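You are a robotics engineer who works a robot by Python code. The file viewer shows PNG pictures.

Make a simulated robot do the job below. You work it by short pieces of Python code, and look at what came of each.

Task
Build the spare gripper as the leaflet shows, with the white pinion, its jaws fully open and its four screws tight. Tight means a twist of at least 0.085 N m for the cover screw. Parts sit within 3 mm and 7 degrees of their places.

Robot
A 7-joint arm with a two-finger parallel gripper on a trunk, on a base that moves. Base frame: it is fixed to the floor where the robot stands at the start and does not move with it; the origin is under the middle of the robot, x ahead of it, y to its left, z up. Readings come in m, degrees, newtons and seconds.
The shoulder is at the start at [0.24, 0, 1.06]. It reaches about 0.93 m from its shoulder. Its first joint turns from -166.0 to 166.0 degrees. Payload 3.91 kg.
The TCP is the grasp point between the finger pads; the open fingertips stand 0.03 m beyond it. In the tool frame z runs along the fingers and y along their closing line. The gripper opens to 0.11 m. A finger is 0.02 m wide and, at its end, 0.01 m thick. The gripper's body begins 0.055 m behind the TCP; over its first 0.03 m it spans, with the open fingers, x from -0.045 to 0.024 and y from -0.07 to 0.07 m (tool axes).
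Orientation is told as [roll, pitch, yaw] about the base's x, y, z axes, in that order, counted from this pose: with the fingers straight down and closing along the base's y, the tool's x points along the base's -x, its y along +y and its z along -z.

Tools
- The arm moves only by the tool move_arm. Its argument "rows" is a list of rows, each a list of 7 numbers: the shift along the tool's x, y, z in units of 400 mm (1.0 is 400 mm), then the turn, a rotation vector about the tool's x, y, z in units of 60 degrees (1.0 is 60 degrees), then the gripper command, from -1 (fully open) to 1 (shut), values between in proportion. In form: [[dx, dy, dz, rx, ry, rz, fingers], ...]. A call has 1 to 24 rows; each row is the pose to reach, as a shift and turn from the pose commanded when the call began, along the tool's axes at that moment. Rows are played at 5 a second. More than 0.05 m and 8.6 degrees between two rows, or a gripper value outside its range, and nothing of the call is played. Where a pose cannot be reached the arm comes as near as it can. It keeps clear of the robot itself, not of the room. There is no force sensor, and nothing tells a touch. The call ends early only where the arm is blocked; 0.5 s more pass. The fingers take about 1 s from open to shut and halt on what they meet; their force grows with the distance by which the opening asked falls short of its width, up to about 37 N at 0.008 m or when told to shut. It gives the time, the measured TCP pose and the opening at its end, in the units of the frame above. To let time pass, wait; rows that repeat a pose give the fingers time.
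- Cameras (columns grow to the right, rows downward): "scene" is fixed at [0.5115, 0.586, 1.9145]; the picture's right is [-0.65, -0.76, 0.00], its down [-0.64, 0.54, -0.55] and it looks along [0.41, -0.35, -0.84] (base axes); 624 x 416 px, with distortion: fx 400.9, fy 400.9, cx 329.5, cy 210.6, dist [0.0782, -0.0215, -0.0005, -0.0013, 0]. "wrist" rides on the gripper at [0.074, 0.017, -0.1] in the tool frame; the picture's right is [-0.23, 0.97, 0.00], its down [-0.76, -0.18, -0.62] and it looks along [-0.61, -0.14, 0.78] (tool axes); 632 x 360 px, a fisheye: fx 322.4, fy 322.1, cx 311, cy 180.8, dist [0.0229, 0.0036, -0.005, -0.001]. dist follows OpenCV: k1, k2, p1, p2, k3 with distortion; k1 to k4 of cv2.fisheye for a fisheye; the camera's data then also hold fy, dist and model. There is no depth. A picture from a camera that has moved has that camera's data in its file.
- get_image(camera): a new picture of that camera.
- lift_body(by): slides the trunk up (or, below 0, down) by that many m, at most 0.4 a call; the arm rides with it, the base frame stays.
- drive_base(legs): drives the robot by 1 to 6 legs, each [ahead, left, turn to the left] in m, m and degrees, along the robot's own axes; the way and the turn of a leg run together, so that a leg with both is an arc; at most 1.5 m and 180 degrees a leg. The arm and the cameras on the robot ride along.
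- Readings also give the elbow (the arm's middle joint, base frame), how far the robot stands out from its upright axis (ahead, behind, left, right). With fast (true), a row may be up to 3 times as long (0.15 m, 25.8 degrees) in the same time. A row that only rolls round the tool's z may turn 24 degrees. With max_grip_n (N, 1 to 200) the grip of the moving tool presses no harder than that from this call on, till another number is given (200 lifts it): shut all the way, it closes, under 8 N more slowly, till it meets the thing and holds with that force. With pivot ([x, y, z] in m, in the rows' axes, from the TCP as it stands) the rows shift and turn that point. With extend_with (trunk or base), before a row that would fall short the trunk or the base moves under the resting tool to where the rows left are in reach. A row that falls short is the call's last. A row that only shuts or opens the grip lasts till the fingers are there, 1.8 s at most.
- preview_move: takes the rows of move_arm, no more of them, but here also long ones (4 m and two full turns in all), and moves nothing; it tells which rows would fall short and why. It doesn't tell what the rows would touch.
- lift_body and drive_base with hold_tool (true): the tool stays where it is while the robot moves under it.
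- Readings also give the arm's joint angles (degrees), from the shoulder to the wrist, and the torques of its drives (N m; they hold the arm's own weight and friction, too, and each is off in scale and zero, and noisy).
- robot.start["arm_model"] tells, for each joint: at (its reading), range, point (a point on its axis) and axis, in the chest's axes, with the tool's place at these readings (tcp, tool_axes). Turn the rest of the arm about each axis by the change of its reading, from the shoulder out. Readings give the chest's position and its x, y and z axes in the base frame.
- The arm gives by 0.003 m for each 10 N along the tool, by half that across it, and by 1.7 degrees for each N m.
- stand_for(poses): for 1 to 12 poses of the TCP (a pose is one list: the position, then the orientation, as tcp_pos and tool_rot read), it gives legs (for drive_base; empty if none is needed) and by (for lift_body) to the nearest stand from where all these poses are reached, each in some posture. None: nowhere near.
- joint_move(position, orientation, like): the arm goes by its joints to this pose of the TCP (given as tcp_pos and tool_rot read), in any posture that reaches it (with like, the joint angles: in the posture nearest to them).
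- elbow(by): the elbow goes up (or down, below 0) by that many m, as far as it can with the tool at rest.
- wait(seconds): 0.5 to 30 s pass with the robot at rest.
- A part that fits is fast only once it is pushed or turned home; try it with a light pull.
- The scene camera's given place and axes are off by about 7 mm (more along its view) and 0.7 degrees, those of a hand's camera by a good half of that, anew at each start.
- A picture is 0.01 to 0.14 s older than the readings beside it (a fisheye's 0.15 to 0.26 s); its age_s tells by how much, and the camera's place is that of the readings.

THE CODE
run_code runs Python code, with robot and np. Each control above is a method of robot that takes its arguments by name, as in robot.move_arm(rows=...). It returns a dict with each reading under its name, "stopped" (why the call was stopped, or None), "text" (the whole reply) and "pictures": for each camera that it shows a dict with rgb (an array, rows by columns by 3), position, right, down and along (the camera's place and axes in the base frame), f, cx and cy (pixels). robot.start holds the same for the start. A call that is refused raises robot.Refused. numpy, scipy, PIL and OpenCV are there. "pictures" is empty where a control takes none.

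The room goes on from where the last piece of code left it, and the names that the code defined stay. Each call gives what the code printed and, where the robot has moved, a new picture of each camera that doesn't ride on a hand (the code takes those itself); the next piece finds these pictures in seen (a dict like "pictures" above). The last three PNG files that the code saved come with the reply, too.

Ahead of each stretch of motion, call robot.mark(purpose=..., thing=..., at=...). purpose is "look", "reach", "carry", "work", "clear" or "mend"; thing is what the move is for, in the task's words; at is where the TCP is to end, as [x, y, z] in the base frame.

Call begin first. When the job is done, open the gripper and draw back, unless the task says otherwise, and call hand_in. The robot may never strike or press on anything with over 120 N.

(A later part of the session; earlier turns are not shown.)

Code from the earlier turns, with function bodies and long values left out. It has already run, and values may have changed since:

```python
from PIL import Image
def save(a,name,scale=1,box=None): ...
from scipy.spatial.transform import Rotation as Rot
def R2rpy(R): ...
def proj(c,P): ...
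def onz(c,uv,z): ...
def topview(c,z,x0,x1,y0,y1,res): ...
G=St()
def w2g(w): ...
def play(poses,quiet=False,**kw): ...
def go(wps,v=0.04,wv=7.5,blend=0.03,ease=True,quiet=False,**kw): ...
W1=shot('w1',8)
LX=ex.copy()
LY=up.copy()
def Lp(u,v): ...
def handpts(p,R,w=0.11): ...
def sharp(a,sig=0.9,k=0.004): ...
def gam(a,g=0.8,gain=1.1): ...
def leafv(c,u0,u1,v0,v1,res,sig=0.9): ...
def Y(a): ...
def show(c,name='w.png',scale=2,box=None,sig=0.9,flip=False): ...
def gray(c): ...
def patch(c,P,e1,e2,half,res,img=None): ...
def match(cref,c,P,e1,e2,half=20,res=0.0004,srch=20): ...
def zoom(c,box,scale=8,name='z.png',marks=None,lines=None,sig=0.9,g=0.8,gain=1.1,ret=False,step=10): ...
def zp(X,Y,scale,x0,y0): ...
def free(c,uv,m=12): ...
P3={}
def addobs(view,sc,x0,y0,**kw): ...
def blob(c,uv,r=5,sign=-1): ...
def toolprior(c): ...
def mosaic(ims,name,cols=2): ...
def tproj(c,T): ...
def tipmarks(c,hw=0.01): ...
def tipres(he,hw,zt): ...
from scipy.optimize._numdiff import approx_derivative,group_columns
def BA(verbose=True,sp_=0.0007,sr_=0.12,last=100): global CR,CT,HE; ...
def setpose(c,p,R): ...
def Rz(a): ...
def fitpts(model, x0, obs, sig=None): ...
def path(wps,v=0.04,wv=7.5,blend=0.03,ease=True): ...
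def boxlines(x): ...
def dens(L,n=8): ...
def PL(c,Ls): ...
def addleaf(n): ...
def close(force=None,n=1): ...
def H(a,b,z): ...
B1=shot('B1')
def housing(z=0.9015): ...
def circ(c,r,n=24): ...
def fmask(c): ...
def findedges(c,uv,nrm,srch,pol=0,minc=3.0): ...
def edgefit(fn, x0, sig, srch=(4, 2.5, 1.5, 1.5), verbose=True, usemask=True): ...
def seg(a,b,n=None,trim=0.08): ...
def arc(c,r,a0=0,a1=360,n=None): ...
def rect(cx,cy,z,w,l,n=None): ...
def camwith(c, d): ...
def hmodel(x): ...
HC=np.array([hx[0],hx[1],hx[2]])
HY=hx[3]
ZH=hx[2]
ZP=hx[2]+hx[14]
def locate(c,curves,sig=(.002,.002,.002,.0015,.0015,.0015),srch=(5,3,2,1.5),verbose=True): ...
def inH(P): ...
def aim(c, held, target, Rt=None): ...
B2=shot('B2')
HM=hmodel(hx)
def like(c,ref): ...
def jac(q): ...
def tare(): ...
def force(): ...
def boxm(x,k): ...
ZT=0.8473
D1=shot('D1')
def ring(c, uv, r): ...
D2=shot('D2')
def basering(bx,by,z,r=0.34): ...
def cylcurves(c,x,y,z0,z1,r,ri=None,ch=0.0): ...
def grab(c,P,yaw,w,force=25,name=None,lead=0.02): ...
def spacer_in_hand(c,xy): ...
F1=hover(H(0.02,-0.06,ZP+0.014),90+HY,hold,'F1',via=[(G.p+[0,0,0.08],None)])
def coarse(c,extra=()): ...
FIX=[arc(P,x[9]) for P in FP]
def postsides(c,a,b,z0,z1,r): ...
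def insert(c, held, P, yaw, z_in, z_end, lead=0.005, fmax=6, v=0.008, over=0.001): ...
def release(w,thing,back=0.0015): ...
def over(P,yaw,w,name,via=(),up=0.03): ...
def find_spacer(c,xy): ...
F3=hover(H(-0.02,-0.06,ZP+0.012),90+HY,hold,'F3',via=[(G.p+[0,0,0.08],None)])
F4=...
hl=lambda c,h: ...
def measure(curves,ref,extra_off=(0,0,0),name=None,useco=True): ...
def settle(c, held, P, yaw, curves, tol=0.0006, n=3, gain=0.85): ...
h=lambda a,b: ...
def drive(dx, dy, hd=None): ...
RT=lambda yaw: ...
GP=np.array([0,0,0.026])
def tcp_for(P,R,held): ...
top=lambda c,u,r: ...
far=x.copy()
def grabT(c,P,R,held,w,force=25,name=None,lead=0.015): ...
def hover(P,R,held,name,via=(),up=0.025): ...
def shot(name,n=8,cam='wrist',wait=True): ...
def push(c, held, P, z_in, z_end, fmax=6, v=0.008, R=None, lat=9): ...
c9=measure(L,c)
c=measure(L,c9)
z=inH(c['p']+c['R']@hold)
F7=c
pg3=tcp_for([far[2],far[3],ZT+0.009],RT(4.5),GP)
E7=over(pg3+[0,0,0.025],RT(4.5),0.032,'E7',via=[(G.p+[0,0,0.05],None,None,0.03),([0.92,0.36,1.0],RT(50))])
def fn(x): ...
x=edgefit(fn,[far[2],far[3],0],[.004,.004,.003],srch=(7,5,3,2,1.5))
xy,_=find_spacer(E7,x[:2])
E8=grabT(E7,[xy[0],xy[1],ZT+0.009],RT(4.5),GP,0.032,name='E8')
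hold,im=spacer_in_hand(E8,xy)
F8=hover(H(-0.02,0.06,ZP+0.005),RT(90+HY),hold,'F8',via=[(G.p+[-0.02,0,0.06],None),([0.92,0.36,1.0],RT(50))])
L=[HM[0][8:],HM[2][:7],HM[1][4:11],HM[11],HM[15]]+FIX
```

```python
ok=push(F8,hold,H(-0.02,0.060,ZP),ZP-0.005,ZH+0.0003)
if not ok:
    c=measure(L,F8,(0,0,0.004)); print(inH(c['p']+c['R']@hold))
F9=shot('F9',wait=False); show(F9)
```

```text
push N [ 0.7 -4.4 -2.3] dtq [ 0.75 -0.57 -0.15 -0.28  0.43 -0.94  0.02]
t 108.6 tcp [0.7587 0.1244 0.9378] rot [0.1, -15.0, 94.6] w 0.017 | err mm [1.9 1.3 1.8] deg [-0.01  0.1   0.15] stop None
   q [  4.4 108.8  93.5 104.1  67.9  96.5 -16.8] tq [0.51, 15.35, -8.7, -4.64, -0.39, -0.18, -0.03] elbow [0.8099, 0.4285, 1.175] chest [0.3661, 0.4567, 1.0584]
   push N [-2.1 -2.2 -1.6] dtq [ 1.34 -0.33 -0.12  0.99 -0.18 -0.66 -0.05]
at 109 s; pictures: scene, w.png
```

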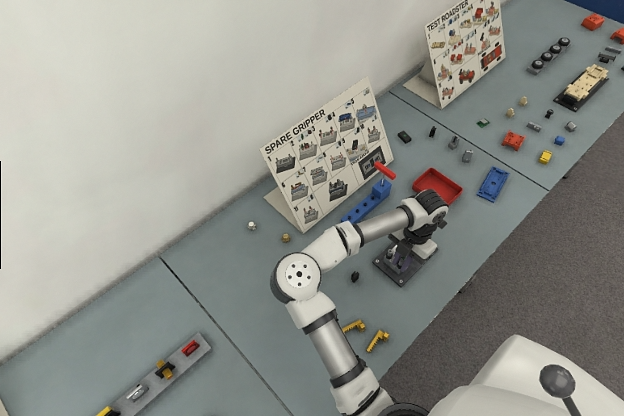

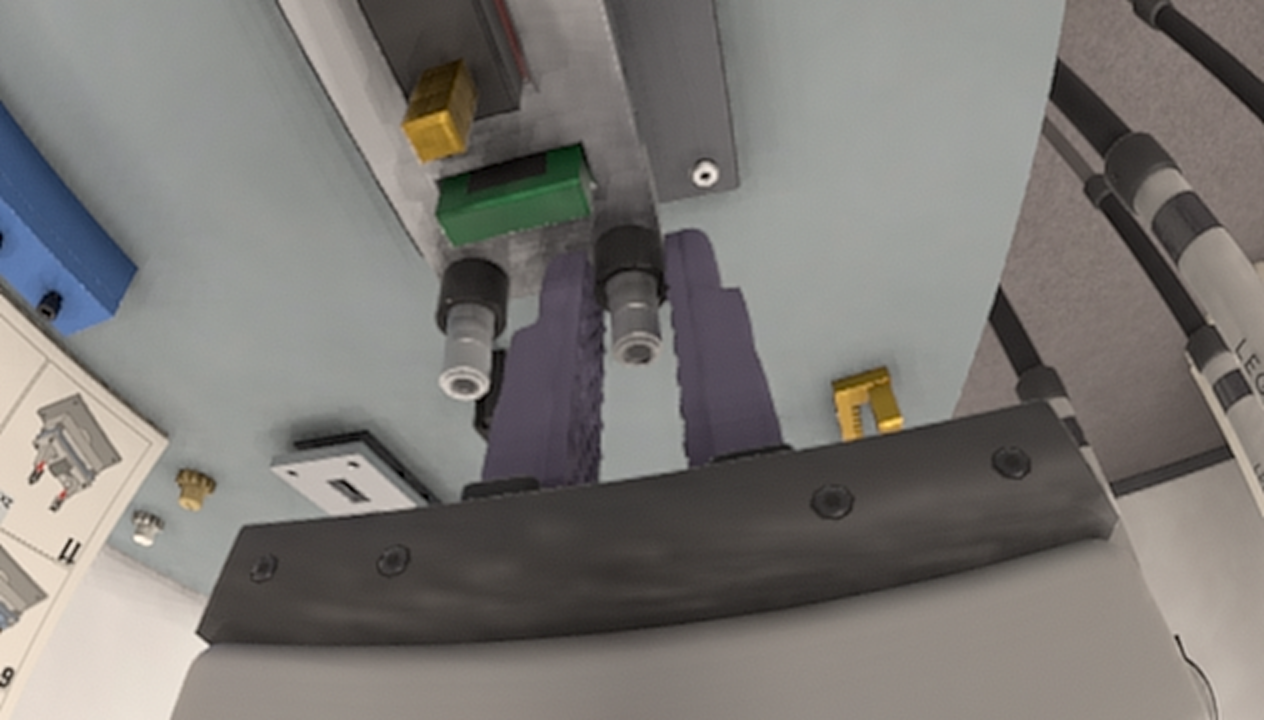

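```python
c=measure(L,F8); print(inH(c['p']+c['R']@hold)); F9=c
save(topview(W1,0.853,0.72,0.85,-0.43,-0.25,0.0002),'t1.png')
release(0.03,'spacer',0.0)
robot.mark(purpose='reach',thing='blue guide plate',at=[0.785,-0.34,0.88])
go([(G.p+[0,0,0.05],None,None,0.03),(G.p+[0.0,-0.04,0.085],Y(96),w2g(0.085))],quiet=True)
drive(0.24,0.2,4.3)
```

```text
coarse 1 [-0.3127 -0.2109 -0.0199] [ 0. -0.]
tool at [0.7596 0.1247 0.9354] [  0.3231 -14.8826  94.5149] -cmd [ 2.8  1.6 -0.6] [-0.14  0.3   0.12] -tcp [ 0.9  0.3 -2.4]
[-0.0202  0.0599  0.0013]
from [0.2265 0.446 ] 4.341576586255415 leg [-0.0051 -0.2463] -0.04157658625541494
clock: 114.0
tcp_pos: [0.7723, -0.1579, 1.0212]
tool_rot: [0.0, -0.1, 95.9]
grip_width: 0.0845
joint angles: [2.2, 112.5, 83.0, 101.8, 66.5, 92.0, -17.3]
joint torques: [-0.87, 14.84, -8.92, -5.53, -0.11, 0.09, 0.0]
elbow: [0.811, 0.1999, 1.2026]
trunk travel left (down, up): [-0.574, 0.108]
robot x, y, heading: [0.2393, 0.2035, 4.2]
stands out: [0.641, 0.34, 0.34, 0.503]
chest position: [0.3808, 0.2158, 1.0585]
chest axes: [[0.9971, 0.0758, -0.0001], [-0.0758, 0.9971, -0.0003], [0.0001, 0.0003, 1.0]]
t 114.0 tcp [ 0.7723 -0.1579  1.0212] rot [0.0, -0.1, 95.9] w 0.0845 | err mm [ 0.7 -0.3  0.2] deg [ 0.1   0.01 -0.11] stop None
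   q [  2.2 112.5  83.  101.8  66.5  92.  -17.3] tq [-0.87, 14.84, -8.92, -5.53, -0.11, 0.09, 0.0] elbow [0.811, 0.1999, 1.2026] chest [0.3808, 0.2158, 1.0585]
at 114 s; pictures: scene, t1.png
```

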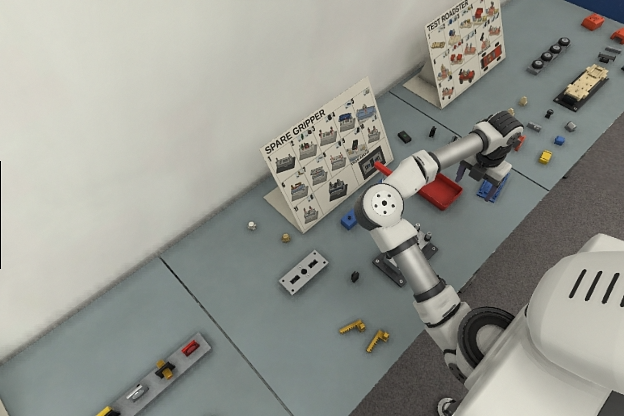

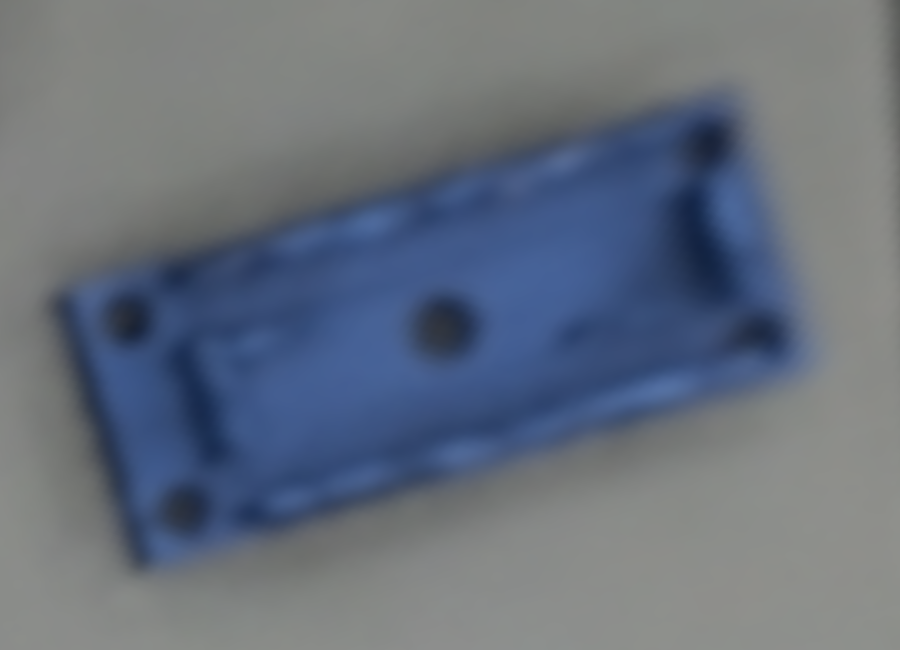

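```python
OFF=np.array([0.002,0.0,-0.001])
ax=np.array([np.cos(np.radians(107)),np.sin(np.radians(107)),0])
H1=over(np.array([0.785,-0.339,0.935])-0.025*ax,107,0.078,'H1',up=0.02); show(H1); zoom(H1,(220,0,420,230),6,'z1.png',gain=1.3)
```

```text
t 116.2 tcp [ 0.7915 -0.3628  0.9359] rot [-0.3, -0.1, 107.1] w 0.0775 | err mm [ 1.2  0.1 -0.1] deg [ 0.18 -0.26  0.1 ] stop None
   q [ 38.3 101.   95.9  56.1  77.8  91.4 -16.8] tq [-0.72, 21.55, -7.42, -4.46, -0.07, 0.07, 0.03] elbow [0.7535, -0.0039, 1.1264] chest [0.3812, 0.2161, 1.0612]
z1.png px = (X+.5)/6-.5+220, (Y+.5)/6-.5+0
at 117 s; pictures: scene, w.png, z1.png
```

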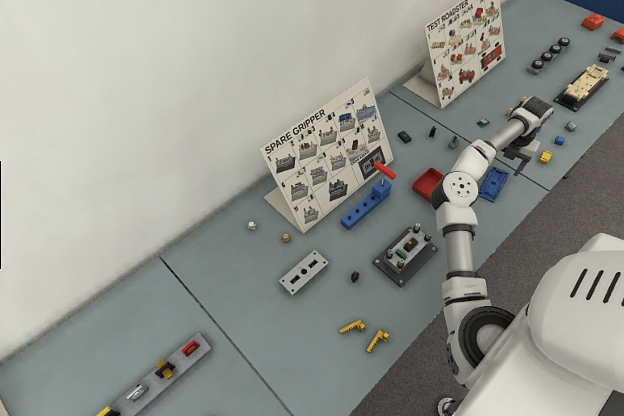

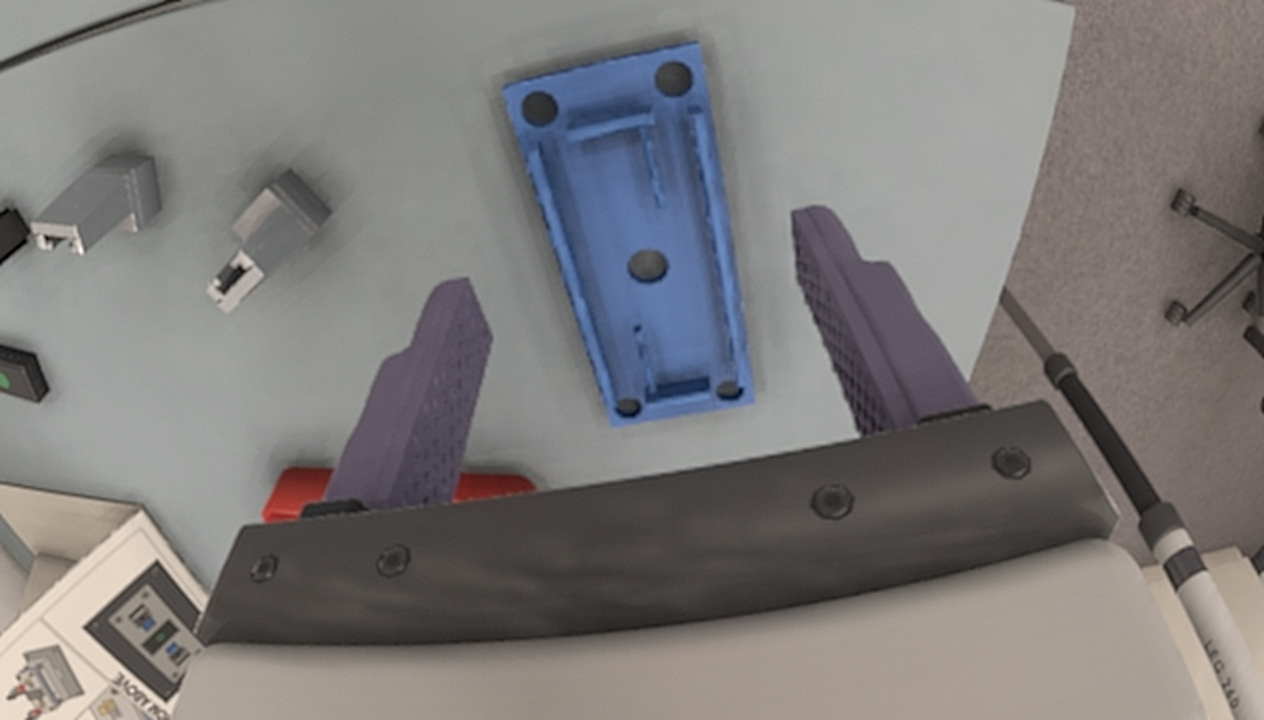

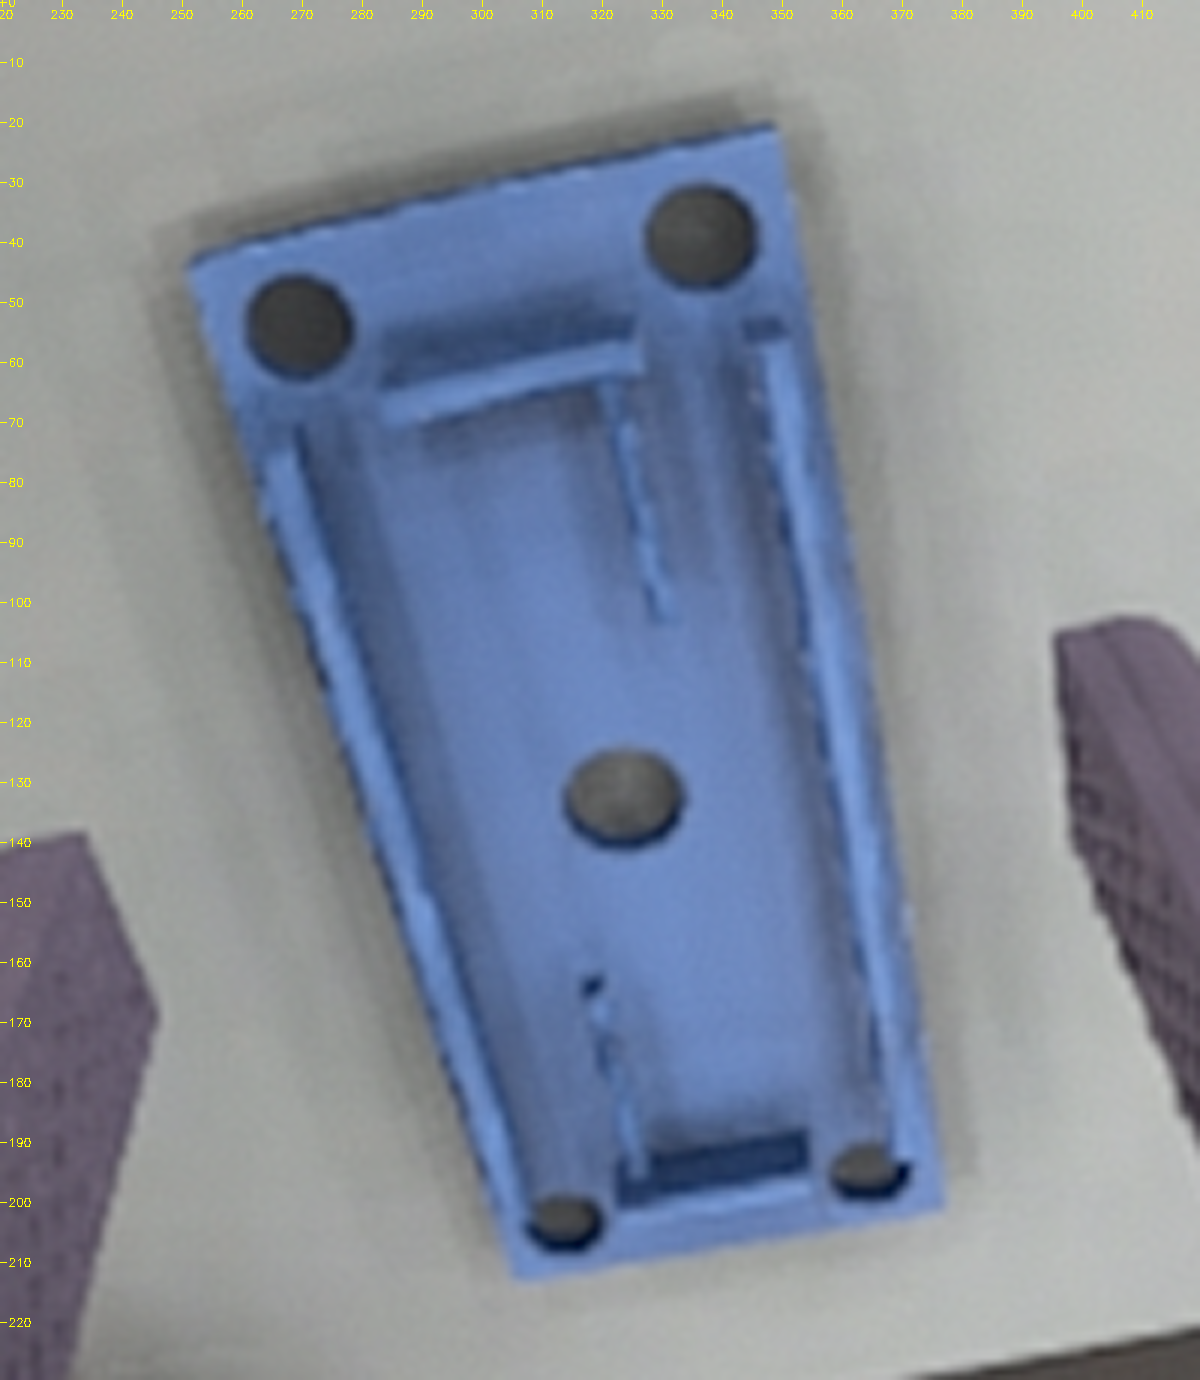

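```python
def bluem(x,full=True):
    cx,cy,z,yaw,rh,rc,W,Lg=x   # local y is the long axis, as in the housing frame
    Ls=[arc((a*0.02,b*0.06,0),rh) for a in(-1,1) for b in(-1,1)]+[arc((0,0,0),rc)]+rect(0,0,0,W,Lg,14)
    return [np.array([cx,cy,z])+l@Rz(yaw).T for l in Ls]
o=[(H1,k,zp(*u,6,220,0)) for k,u in [((1,-1),(300,327)),((-1,-1),(702,237)),((0,0),(625,800)),((1,1),(565,1224)),((-1,1),(869,1172))]]
b0=fitpts(lambda x,k:np.array(x[:3])+Rz(x[3])@[k[0]*.02,k[1]*.06,0],[0.785,-0.339,0.851,17],o)
bl=edgefit(lambda x:[(H1,proj(H1,l)) for l in bluem(x)],list(b0)+[0.0056,0.0065,0.058,0.138],[.002,.002,.002,1,.001,.001,.002,.002],srch=(2.5,2,1.5))
def inB(P): return Rz(-bl[3])@(P-bl[:3])
for nm,u,hs in [('near stop top near-left',(380,400),(6,8,10)),('near stop top far-left',(388,430),(6,8,10)),('near stop top far-right',(642,370),(6,8,10)),('near stop top near-right',(637,340),(6,8,10)),('near stop base right',(634,315),(0,)),('far stop base L',(616,1165),(0,)),('far stop base R',(808,1130),(0,)),('far stop top near L',(617,1208),(6,8,10)),('far stop top near R',(809,1174),(6,8,10)),('right rail base near-in',(742,320),(0,)),('right rail base near-out',(783,313),(0,)),('right rail top near-in',(758,345),(6,8,10)),('right rail top near-out',(790,338),(6,8,10)),('inner rail near top',(620,420),(3,5,7)),('inner rail end',(662,622),(3,5,7)),('inner rail2 base',(592,975),(0,)),('inner rail2 top',(598,1000),(3,5,7))]:
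    print(nm,[np.round(inB(onz(H1,zp(*u,6,220,0),bl[2]+h_/1000))*1e3,1) for h_ in hs])
```

```text
fit [ 0.7847 -0.3363  0.8524 16.6056] 
 sd [0.0001 0.0002 0.0005 0.1242] 
 res px [-0.  -0.1  0.   0.1 -0.1 -0.  -0.  -0.   0.1 -0. ]
edgefit n=148 med 0.17 px
  x [ 0.7847 -0.3363  0.8525 16.6732  0.0054  0.0067  0.0577  0.138 ] 
 sd [0.     0.0001 0.0002 0.0422 0.     0.0001 0.0002 0.0002]
near stop top near-left [array([ 13.2, -52.4,   6. ]), array([ 12.9, -53. ,   8. ]), array([ 12.6, -53.6,  10. ])]
near stop top far-left [array([ 13.3, -49.2,   6. ]), array([ 13. , -49.8,   8. ]), array([ 12.7, -50.5,  10. ])]
near stop top far-right [array([-11.8, -49.7,   6. ]), array([-11.9, -50.3,   8. ]), array([-11.9, -50.9,  10. ])]
near stop top near-right [array([-12. , -52.8,   6. ]), array([-12. , -53.4,   8. ]), array([-12.1, -53.9,  10. ])]
near stop base right [array([-12.1, -53.6,   0. ])]
far stop base L [array([11.5, 51.5,  0. ])]
far stop base R [array([-13.2,  51.3,   0. ])]
far stop top near L [array([11.9, 53.5,  6. ]), array([11.6, 51.7,  8. ]), array([11.3, 50. , 10. ])]
far stop top near R [array([-12.4,  53.3,   6. ]), array([-12.4,  51.5,   8. ]), array([-12.4,  49.8,  10. ])]
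right rail base near-in [array([-22.3, -51. ,   0. ])]
right rail base near-out [array([-26.4, -50.9,   0. ])]
right rail top near-in [array([-23.2, -50. ,   6. ]), array([-23.1, -50.6,   8. ]), array([-23. , -51.2,  10. ])]
right rail top near-out [array([-26.3, -50.1,   6. ]), array([-26.2, -50.7,   8. ]), array([-26. , -51.3,  10. ])]
inner rail near top [array([ -8.6, -44.2,   3. ]), array([ -8.7, -44.8,   5. ]), array([ -8.8, -45.5,   7. ])]
inner rail end [array([ -8.4, -21.7,   3. ]), array([ -8.4, -22.6,   5. ]), array([ -8.5, -23.5,   7. ])]
inner rail2 base [array([ 8.4, 22.3,  0. ])]
inner rail2 top [array([ 8.1, 23.8,  3. ]), array([ 7.8, 22.4,  5. ]), array([ 7.6, 21. ,  7. ])]
at 117 s; pictures: none, as the robot has not moved
```

```python
p1,R1=aim(H1,np.zeros(3),[bl[0],bl[1],bl[2]-0.003+0.03],Y(90+bl[3])); tare()
go([(p1+[0,0,0.018],R1,w2g(0.072)),(p1,None,None,0.01)],blend=0.01); force()
H2=shot('H2'); like(H2,H1); BM=bluem(bl)
locate(H2,[BM[0],BM[2],BM[4],BM[5],BM[7],BM[8]],srch=(4,3,2,1.5)); print('tip below plate top',(bl[2]-(H2['p'][2]-0.03))*1e3, inB(H2['p'])*1e3)
zoom(H2,(200,0,440,240),5,'z1.png',gain=1.3,lines=[proj(H2,l) for l in BM])
```

```text
t 118.2 tcp [ 0.7822 -0.3375  0.8802] rot [-0.3, 0.1, 106.5] w 0.0716 | err mm [-0.5 -1.2 -0.3] deg [-0.01 -0.32 -0.17] stop None
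   q [ 32.5  99.2  99.   67.9  78.3  85.3 -21.3] tq [-0.95, 20.4, -8.39, -4.38, -0.12, 0.15, 0.02] elbow [0.7759, 0.0251, 1.1092] chest [0.3792, 0.2151, 1.057]
   push N [-0.2 -0.4 -1.4] dtq [-0.19 -1.56 -0.82  0.02  0.01 -0.04  0.01]
edgefit n=84 med 0.20 px
  x [-0.0002 -0.      0.      0.0008  0.0002 -0.0025] 
 sd [0.0001 0.0001 0.0001 0.0014 0.0015 0.0008]
tool at [ 0.7845 -0.3363  0.8795] [ -0.002   -0.0481 106.5314] -cmd [ 1.8 -0.  -1. ] [ 0.05  0.01 -0.14] -tcp [ 2.4  1.2 -0.7]
tip below plate top 2.991893522950706 [-0.1985  0.0103 27.0081]
z1.png px = (X+.5)/5-.5+200, (Y+.5)/5-.5+0
at 119 s; pictures: scene, z1.png
```

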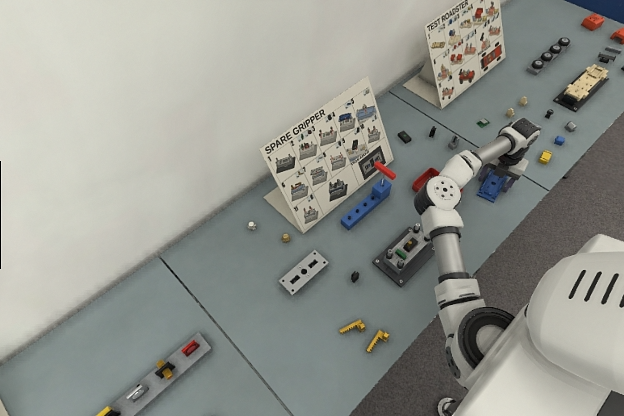

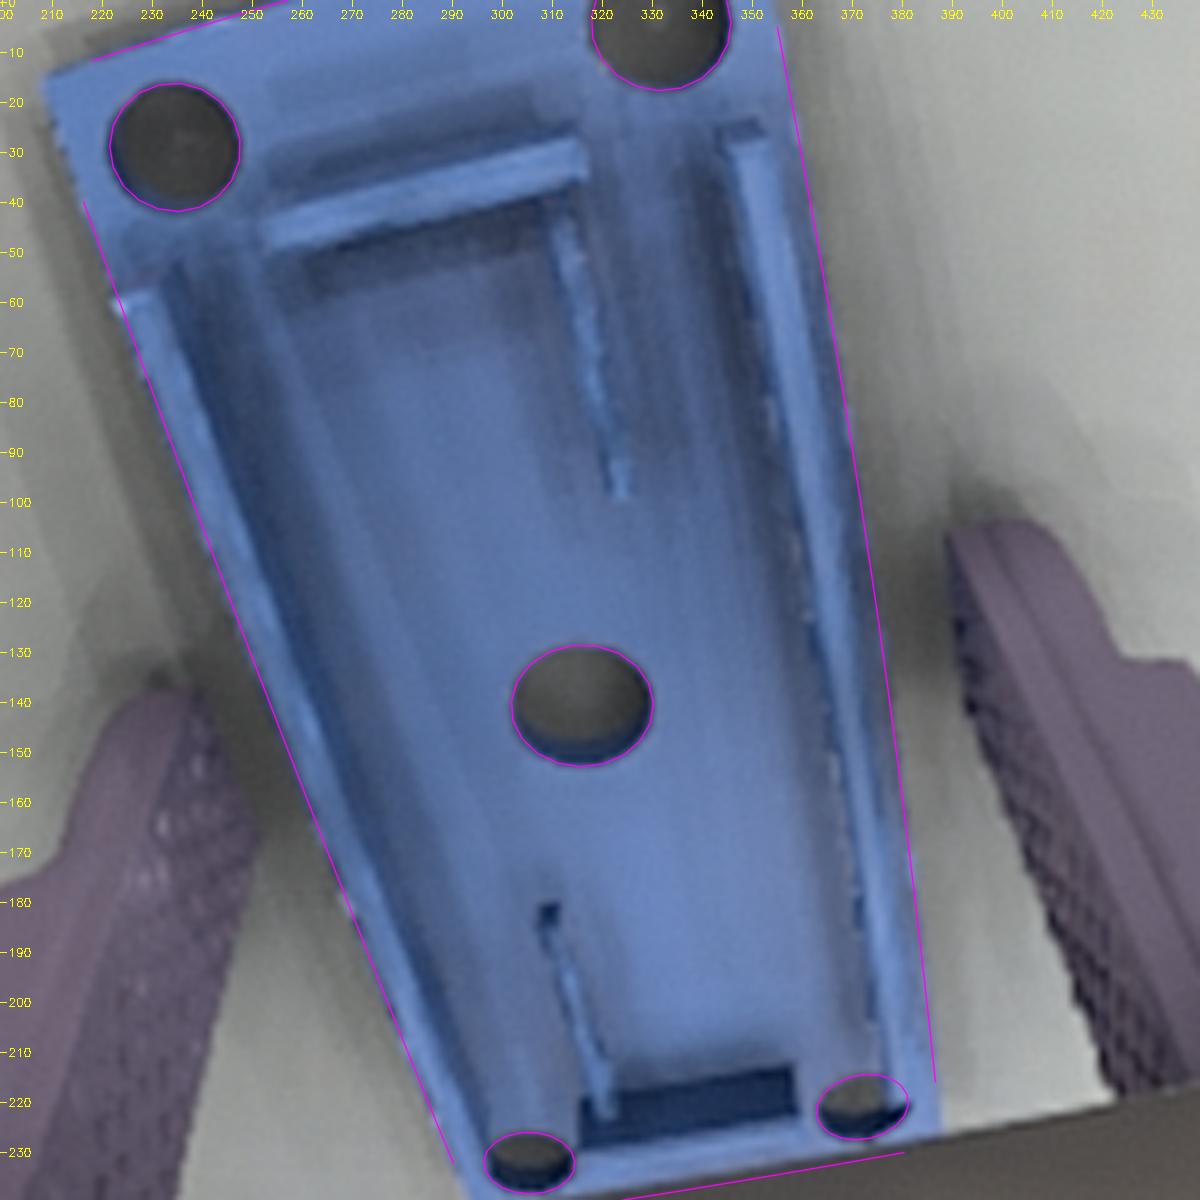

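```python
p1=G.p+[0,0,-0.0006]; play([(p1,G.R,G.g),(p1,G.R,1.0)],max_grip_n=28)
OFF=np.array([0.0025,0.0005,-0.001])
hold=np.array([0,0,0.0265+0.0045])
robot.mark(purpose='carry',thing='blue guide plate',at=list(H(0,0,0.945)))
H3=hover(H(0,0,ZP+0.008),90+HY,hold,'H3',via=[(G.p+[0,0,0.09],None,None,0.03),(H(0,-0.12,1.0),None)],up=0.02)
show(H3); zoom(H3,(160,0,460,240),5,'z1.png',gain=1.2,lines=[proj(H3,l) for l in HM[:4]+HM[12:]+FIX])
```

```text
t 119.8 tcp [ 0.7829 -0.3363  0.8809] rot [-0.2, 0.1, 106.5] w 0.0576 | err mm [ 0.2 -0.   1. ] deg [-0.04 -0.22 -0.17] stop None
   q [ 32.4  99.1  99.   68.   78.3  85.3 -21.4] tq [-1.02, 20.67, -8.29, -4.86, -0.05, 0.07, 0.05] elbow [0.7785, 0.0252, 1.1087] chest [0.3791, 0.2151, 1.057]
t 123.9 tcp [0.7828 0.0702 0.9733] rot [0.1, -0.1, 94.4] w 0.0576 | err mm [ 1.1 -0.5  0.4] deg [ 0.09  0.11 -0.08] stop None
   q [-37.6 103.1  74.7 131.5  69.9  92.5  -6. ] tq [-0.95, 12.35, -8.03, -5.7, -0.23, 0.25, 0.04] elbow [0.7588, 0.4322, 1.1533] chest [0.3794, 0.2151, 1.0604]
z1.png px = (X+.5)/5-.5+160, (Y+.5)/5-.5+0
at 124 s; pictures: scene, w.png, z1.png
```

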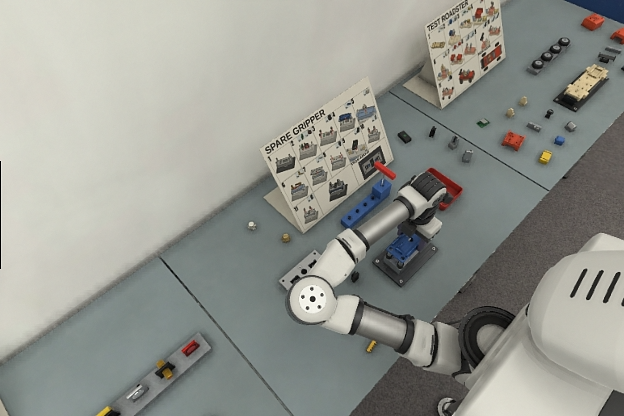

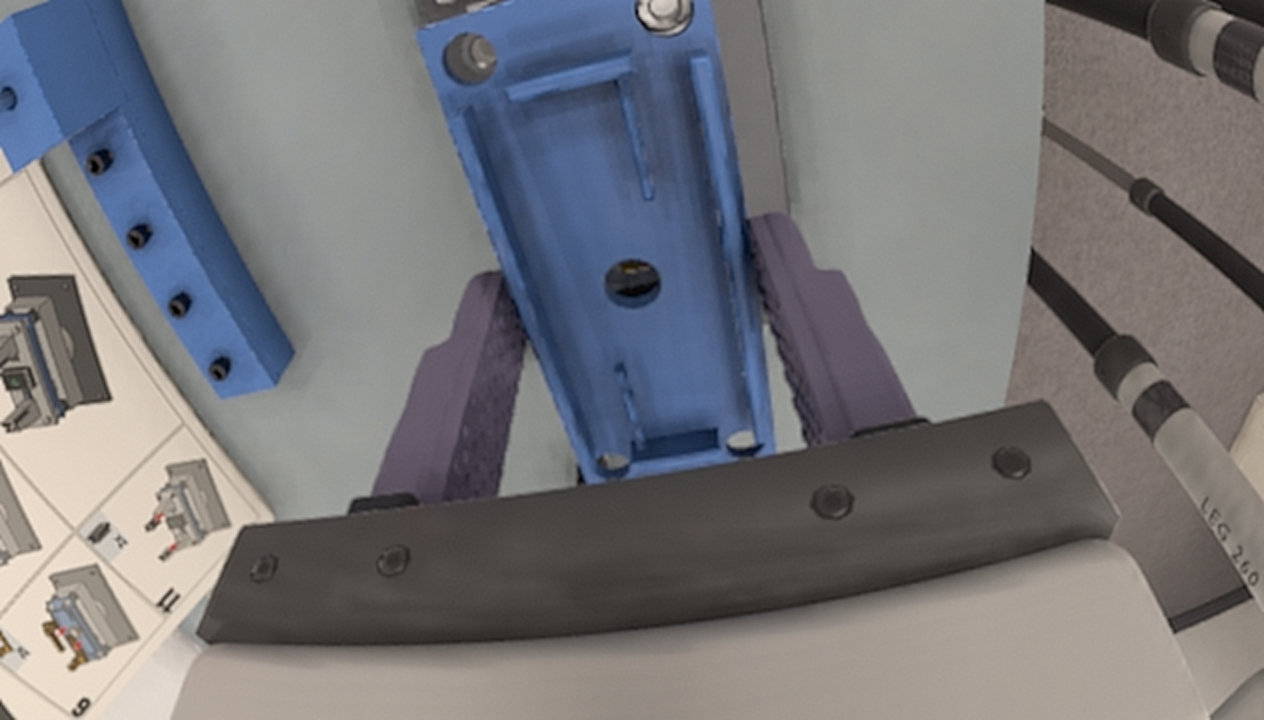

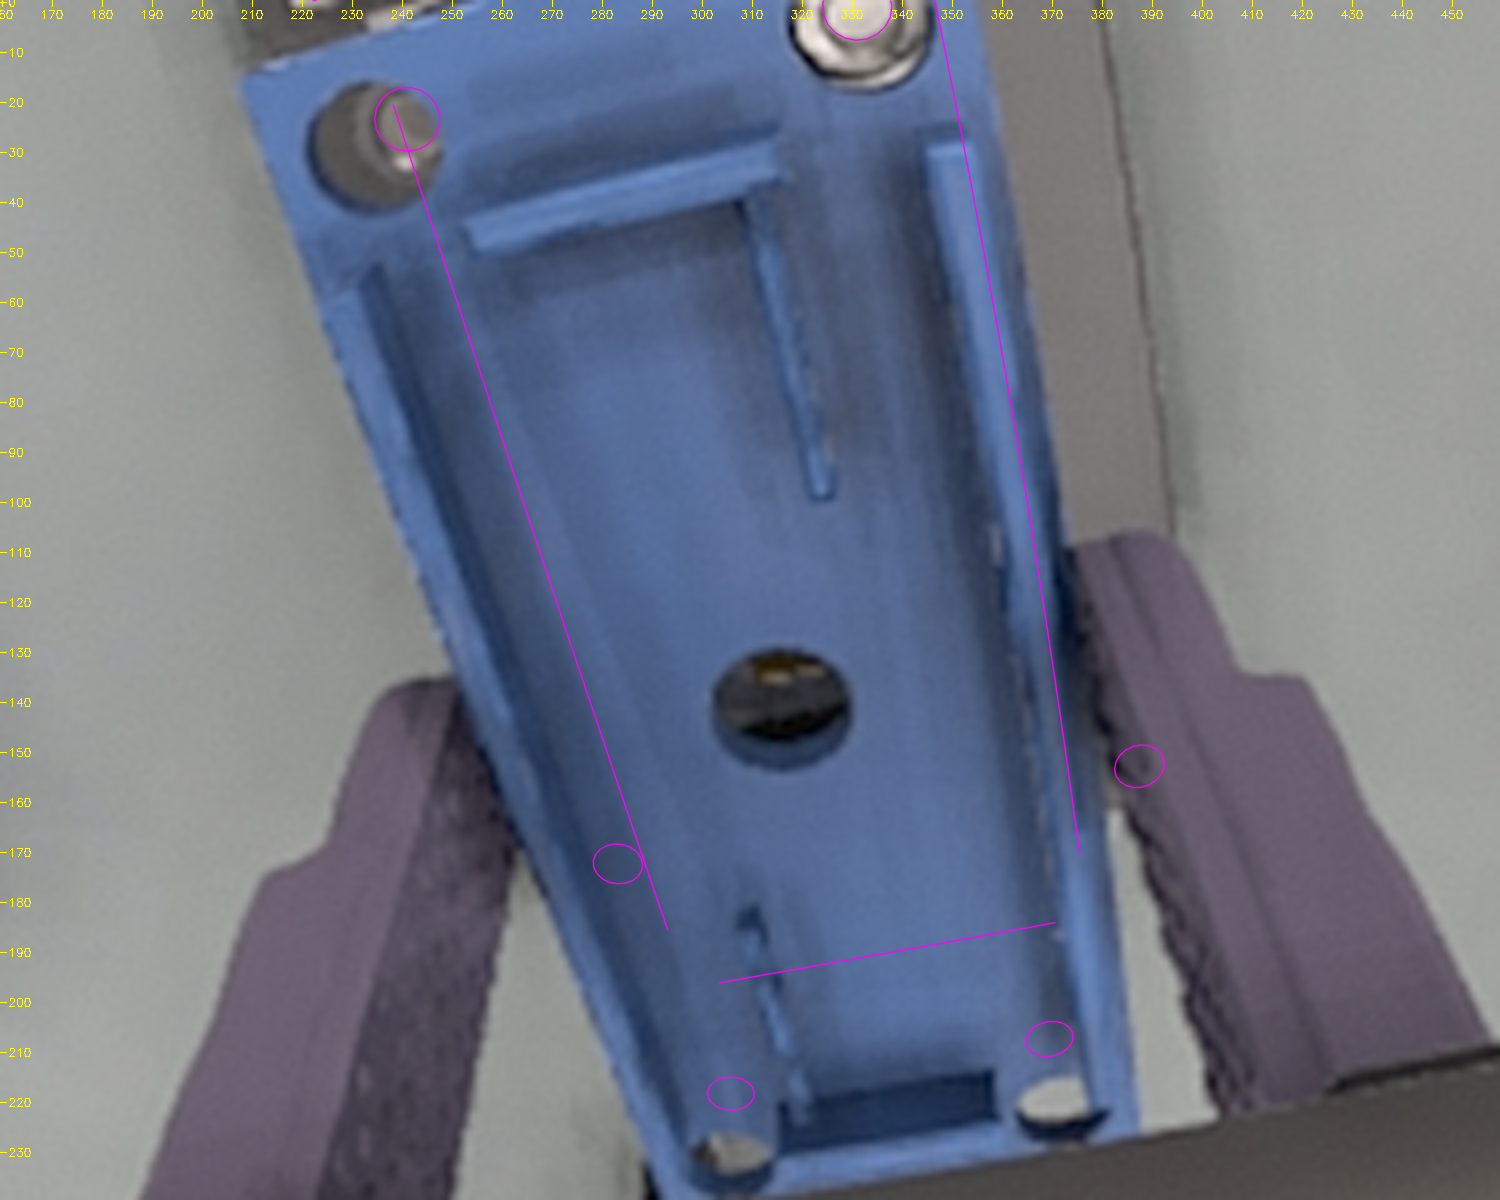

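```python
EX=np.array([1.,0,0]); EY=np.array([0,1.,0])
def relobs(ref,c,thr=0.88):
    ob=[]
    for k in P3:
        if k[:2]=='lf': e1,e2,hf=LX,LY,20
        elif k in('s1','s2','s3','s4','bNLt','bFLt') : e1,e2,hf=EX,EY,18
        else: continue
        P=P3[k]; u=proj(ref,P)[0]; v=proj(c,P)[0]
        def clear(cc,u): return 10<u[0]<621 and 10<u[1]<349 and not fmask(cc)[int(u[1])-9:int(u[1])+10,int(u[0])-9:int(u[0])+10].any()
        if not(clear(ref,u) and clear(c,v)): continue
        uv,s=match(ref,c,P,e1,e2,hf,0.0005,12)
        if s>thr: ob.append((P,uv))
    return ob
def fitpose(c,ob,curves=(),sig=(.003,.003,.003,.002,.002,.002),srch=(3,2,1.5),wp=0.4):
    # points and edges together
    Pp=np.array([p for p,_ in ob]).reshape(-1,3); U=np.array([u for _,u in ob]).reshape(-1,2); sig=np.array(sig); z=np.zeros(6); fmask(c)
    for s in [None]+list(srch):
        D=[]
        if s is None and not len(ob): continue
        if s is not None:
            o=camwith(c,z*sig)
            for l in curves:
                uv=proj(o,l); tg=np.gradient(uv,axis=0); tg/=np.linalg.norm(tg,axis=1)[:,None]+1e-12; n=np.c_[tg[:,1],-tg[:,0]]
                d,ok,mag=findedges(c,uv,n,s); ui=uv.round().astype(int); ins=(ui[:,0]>1)&(ui[:,0]<630)&(ui[:,1]>1)&(ui[:,1]<358); ok&=ins; ok[ins]&=c['mask'][ui[ins,1],ui[ins,0]]==0
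                D.append((l[ok],(uv+n*d[:,None])[ok],n[ok],np.clip(mag[ok]/10,.3,1)))
        def f(z):
            o=camwith(c,z*sig); return np.concatenate([(proj(o,Pp)-U).ravel()/wp]+[((proj(o,l)-e)*n).sum(1)*w/0.4 for l,e,n,w in D if len(l)])
        for it in range(5):
            r0=f(z); J=approx_derivative(f,z,method='2-point',abs_step=1e-4); w=1/(1+(r0/(2.0 if s else 8/(it+1)+1))**2); Hh=J.T@(J*w[:,None])+np.eye(6); z=z-np.linalg.solve(Hh,J.T@(w*r0)+z)
    d=z*sig; setpose(c,c['p']+d[:3],Rot.from_rotvec(d[3:]).as_matrix()@c['R']); r0=f(z)
    print('pose: %d pts %d edge, med %.2f px, sd mm'%(len(ob),len(r0)-2*len(ob),np.median(np.abs(r0))*.4),np.round(np.sqrt(np.diag(np.linalg.inv(Hh)))[:3]*sig[:3]*1e3,2),'tool',c['p'],np.round(R2rpy(c['R']),2),'-cmd',np.round((c['p']-c['cp'])*1e3,1),np.round(Rot.from_matrix(c['R']@c['cR'].T).as_rotvec(degrees=True),2))
# table edge and fixture plate edges, from pictures whose pose is known
refs=[D1,D2,F1,F3,F4,B1,B2,F8,c9]
def envm(x):
    return [seg([x[0]+x[1]*(-0.15),-0.15,ZT],[x[0]+x[1]*0.3,0.3,ZT],40)]+[np.array([HC[0],HC[1],x[4]])+l@Rz(HY).T for l in rect(0,0,0,x[2],x[3],20)]
print(inH(onz(D1,[zp(1015,862,5,200,0)],0.856)))
ex_=edgefit(lambda x:[(c,proj(c,envm(x)[0])) for c in(D1,D2,F3,F4,F8,B1)],[0.619,-0.074,0.109,0.169,0.856],[.004,.01,1e-5,1e-5,1e-5],srch=(5,3,2))
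ex_=edgefit(lambda x:[(c,proj(c,envm(x)[i])) for c,i in[(D1,1),(D2,1),(F1,1),(F1,4),(F3,4),(F3,1),(F8,1),(F1,3)]],ex_,[1e-6,1e-6,.003,.003,.002],srch=(4,3,2))
ENV=envm(ex_)
ob=relobs(D1,H3); print(len(ob))
fitpose(H3,ob,[ENV[0],ENV[1][:10],arc(H(-.02,-.06,ZP),0.0029,20,160),arc(H(.02,-.06,ZP),0.0029,20,160)])
def heldfit(c,curves,x0,sig,srch=(3,2,1.5),usemask=True):
    # curves in the part's frame; x = position and rotation vector in the base frame
    x=edgefit(lambda x:[(c,proj(c,x[:3]+l@Rot.from_rotvec(x[3:]).as_matrix().T)) for l in curves],x0,sig,srch,usemask=usemask)
    return c['R'].T@(x[:3]-c['p']),c['R'].T@Rot.from_rotvec(x[3:]).as_matrix()
BL0=bluem([0,0,0,0]+list(bl[4:]))
hp,hR=heldfit(H3,[BL0[i] for i in(0,1,2,3,4,5,8)]+[BL0[7]],np.r_[H3['p']+H3['R']@[0,0,0.0265],0,0,np.radians(HY)],[.002,.002,.002,.02,.02,.01])
print('plate top centre in tool',hp,'in housing',inH(H3['p']+H3['R']@hp),'plate rot',Rot.from_matrix(H3['R']@hR).as_rotvec(degrees=True))
zoom(H3,(160,0,460,240),5,'z1.png',gain=1.2,lines=[proj(H3,H3['p']+H3['R']@hp+l@(H3['R']@hR).T) for l in BL0]+[(proj(H3,l),(0,255,0)) for l in HM[12:]+ENV])
```

```text
[-0.0545  0.0841 -0.044 ]
edgefit n=118 med 0.40 px
  x [ 0.6203 -0.0755  0.109   0.169   0.856 ] 
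 sd [0.0001 0.0006 0.     0.     0.    ]
edgefit n=117 med 0.20 px
  x [ 0.6203 -0.0755  0.1101  0.1693  0.8555] 
 sd [0.     0.     0.0003 0.0004 0.0007]
70
pose: 70 pts 39 edge, med 0.63 px, sd mm [0.09 0.09 0.1 ] tool [0.7842 0.0708 0.9726] [ 0.11  0.07 94.36] -cmd [ 2.6  0.2 -0.3] [-0.08  0.1  -0.11]
edgefit n=97 med 0.26 px
  x [ 0.7843  0.0706  0.9467 -0.0077 -0.0069  0.0761] 
 sd [0.     0.0001 0.0001 0.0022 0.0052 0.0007]
plate top centre in tool [ 0.0002 -0.0001  0.0259] in housing [ 0.0001 -0.0006  0.0467] plate rot [-0.4384 -0.3963  4.3606]
z1.png px = (X+.5)/5-.5+160, (Y+.5)/5-.5+0
at 124 s; pictures: z1.png
```

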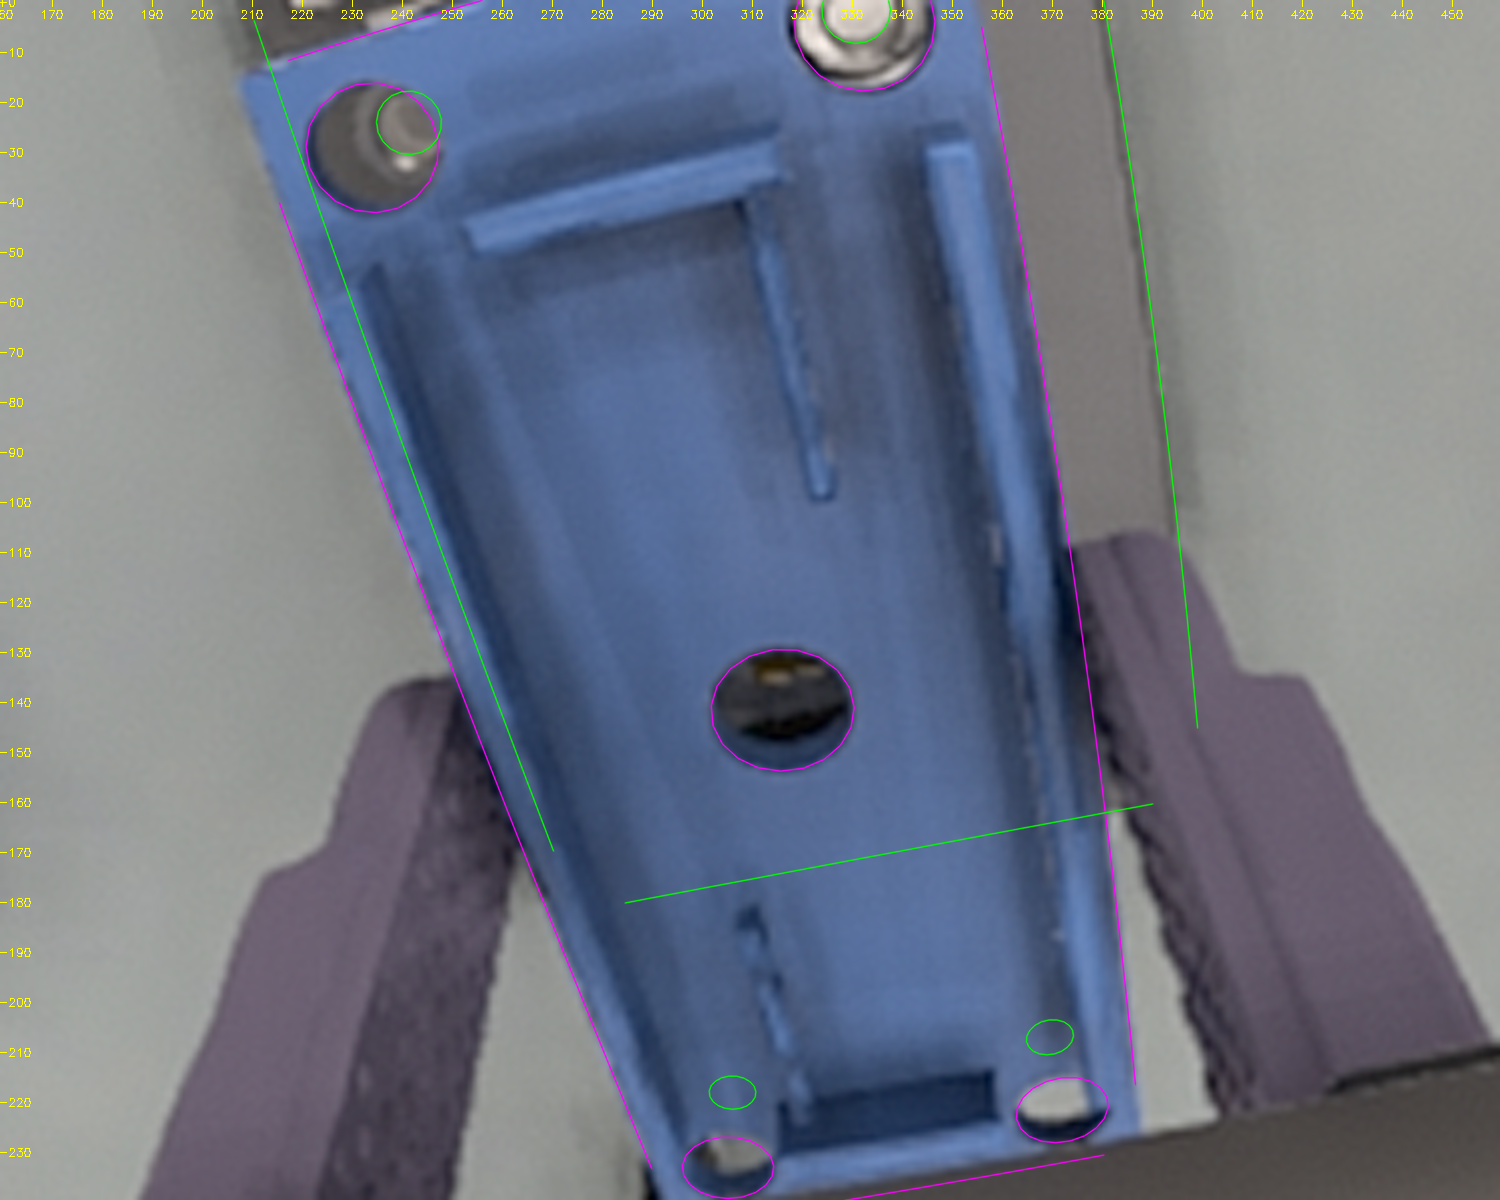

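```python
hold=hp+[0,0,0.0045]
Rt=Rz(HY-4.36)@H3['R']
p1,R1=aim(H3,hold,H(0,0,ZP+0.0015),Rt); go([(p1,R1)],v=0.006)
H4=shot('H4'); like(H4,H3)
PC=[ENV[0],ENV[1][:10],arc(H(-.02,-.06,ZP),0.0029,20,200),arc(H(.02,-.06,ZP),0.0029,0,200)]
fitpose(H4,relobs(D1,H4),PC)
print('plate bottom in housing',inH(H4['p']+H4['R']@hold),Rot.from_matrix(H4['R']@hR).as_rotvec(degrees=True))
bh=lambda c:[proj(c,c['p']+c['R']@hold+l@(c['R']@hR).T) for l in BL0[:4]]
zoom(H4,(200,0,360,60),9,'z1.png',gain=1.2,lines=bh(H4)+[(proj(H4,l),(0,255,0)) for l in HM[12:]])
```

```text
t 125.2 tcp [0.7837 0.0698 0.9655] rot [0.4, 0.0, 94.3] w 0.0576 | err mm [ 2.2 -1.5  0.4] deg [-0.03  0.4  -0.29] stop None
   q [-37.7 102.6  75.8 131.9  70.9  91.9  -6.1] tq [-0.87, 12.33, -7.84, -5.47, -0.02, 0.1, -0.06] elbow [0.7616, 0.4293, 1.1461] chest [0.3793, 0.2152, 1.0605]
pose: 68 pts 42 edge, med 0.90 px, sd mm [0.07 0.08 0.09] tool [0.7841 0.07   0.9648] [ 0.08  0.08 94.45] -cmd [ 2.6 -1.2 -0.3] [-0.09  0.07 -0.14]
plate bottom in housing [-0.0001 -0.0014  0.0344] [-0.4462 -0.4214  4.4501]
z1.png px = (X+.5)/9-.5+200, (Y+.5)/9-.5+0
at 126 s; pictures: scene, z1.png
```

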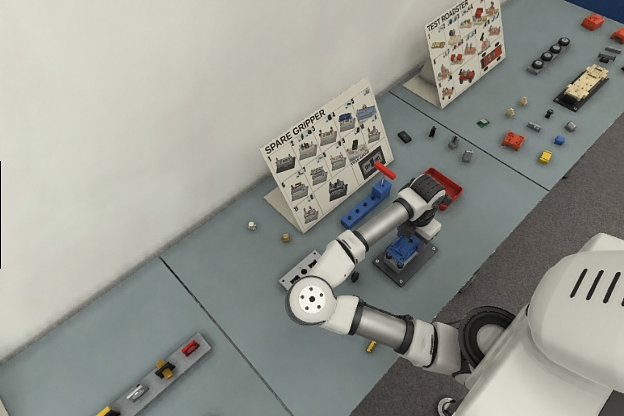

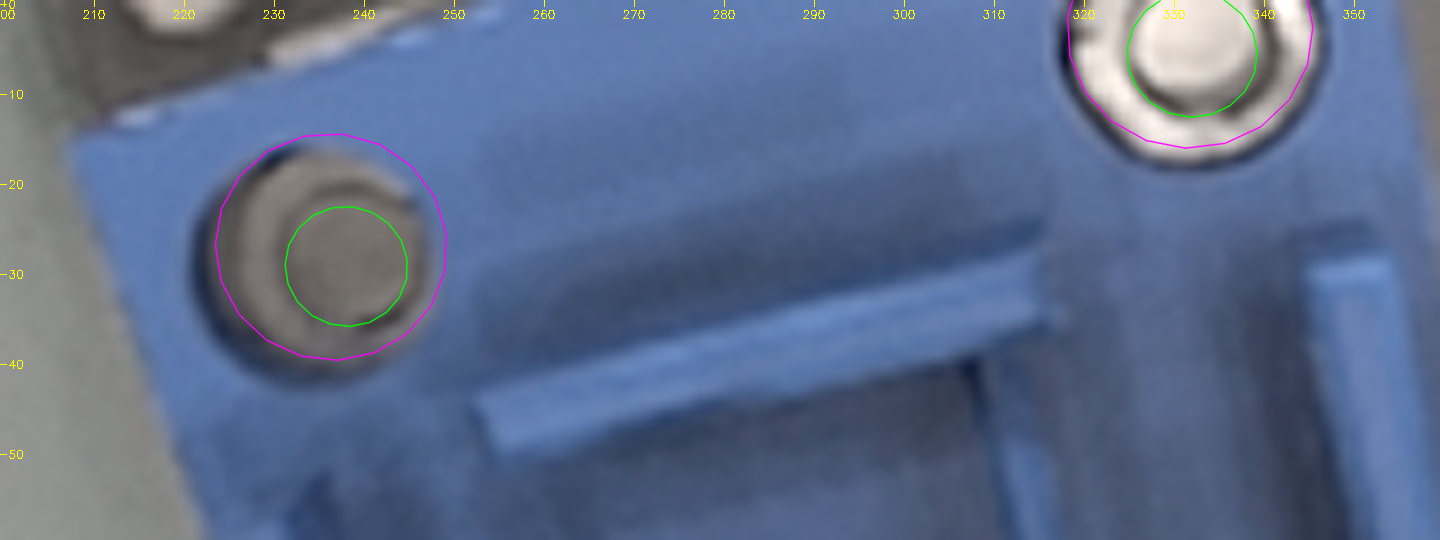

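```python
PC2=[arc(H(-.02,-.06,ZP),0.003,-20,200),arc(H(.02,-.06,ZP),0.003,-20,330),ENV[0],ENV[1][:10]]
fitpose(H4,[],PC2,sig=(.002,.002,.0005,.001,.001,.0015),srch=(2.5,2,1.5))
print('plate bottom in housing',inH(H4['p']+H4['R']@hold),Rot.from_matrix(H4['R']@hR).as_rotvec(degrees=True))
zoom(H4,(200,0,360,60),9,'z1.png',gain=1.2,lines=bh(H4)+[(proj(H4,l),(0,255,0)) for l in PC2[:2]])
```

```text
pose: 0 pts 50 edge, med 0.32 px, sd mm [0.09 0.08 0.23] tool [0.7838 0.0704 0.9644] [ 0.08  0.07 94.47] -cmd [ 2.4 -0.9 -0.7] [-0.08  0.07 -0.12]
plate bottom in housing [-0.0003 -0.001   0.034 ] [-0.4402 -0.4224  4.4698]
z1.png px = (X+.5)/9-.5+200, (Y+.5)/9-.5+0
at 126 s; pictures: z1.png
```

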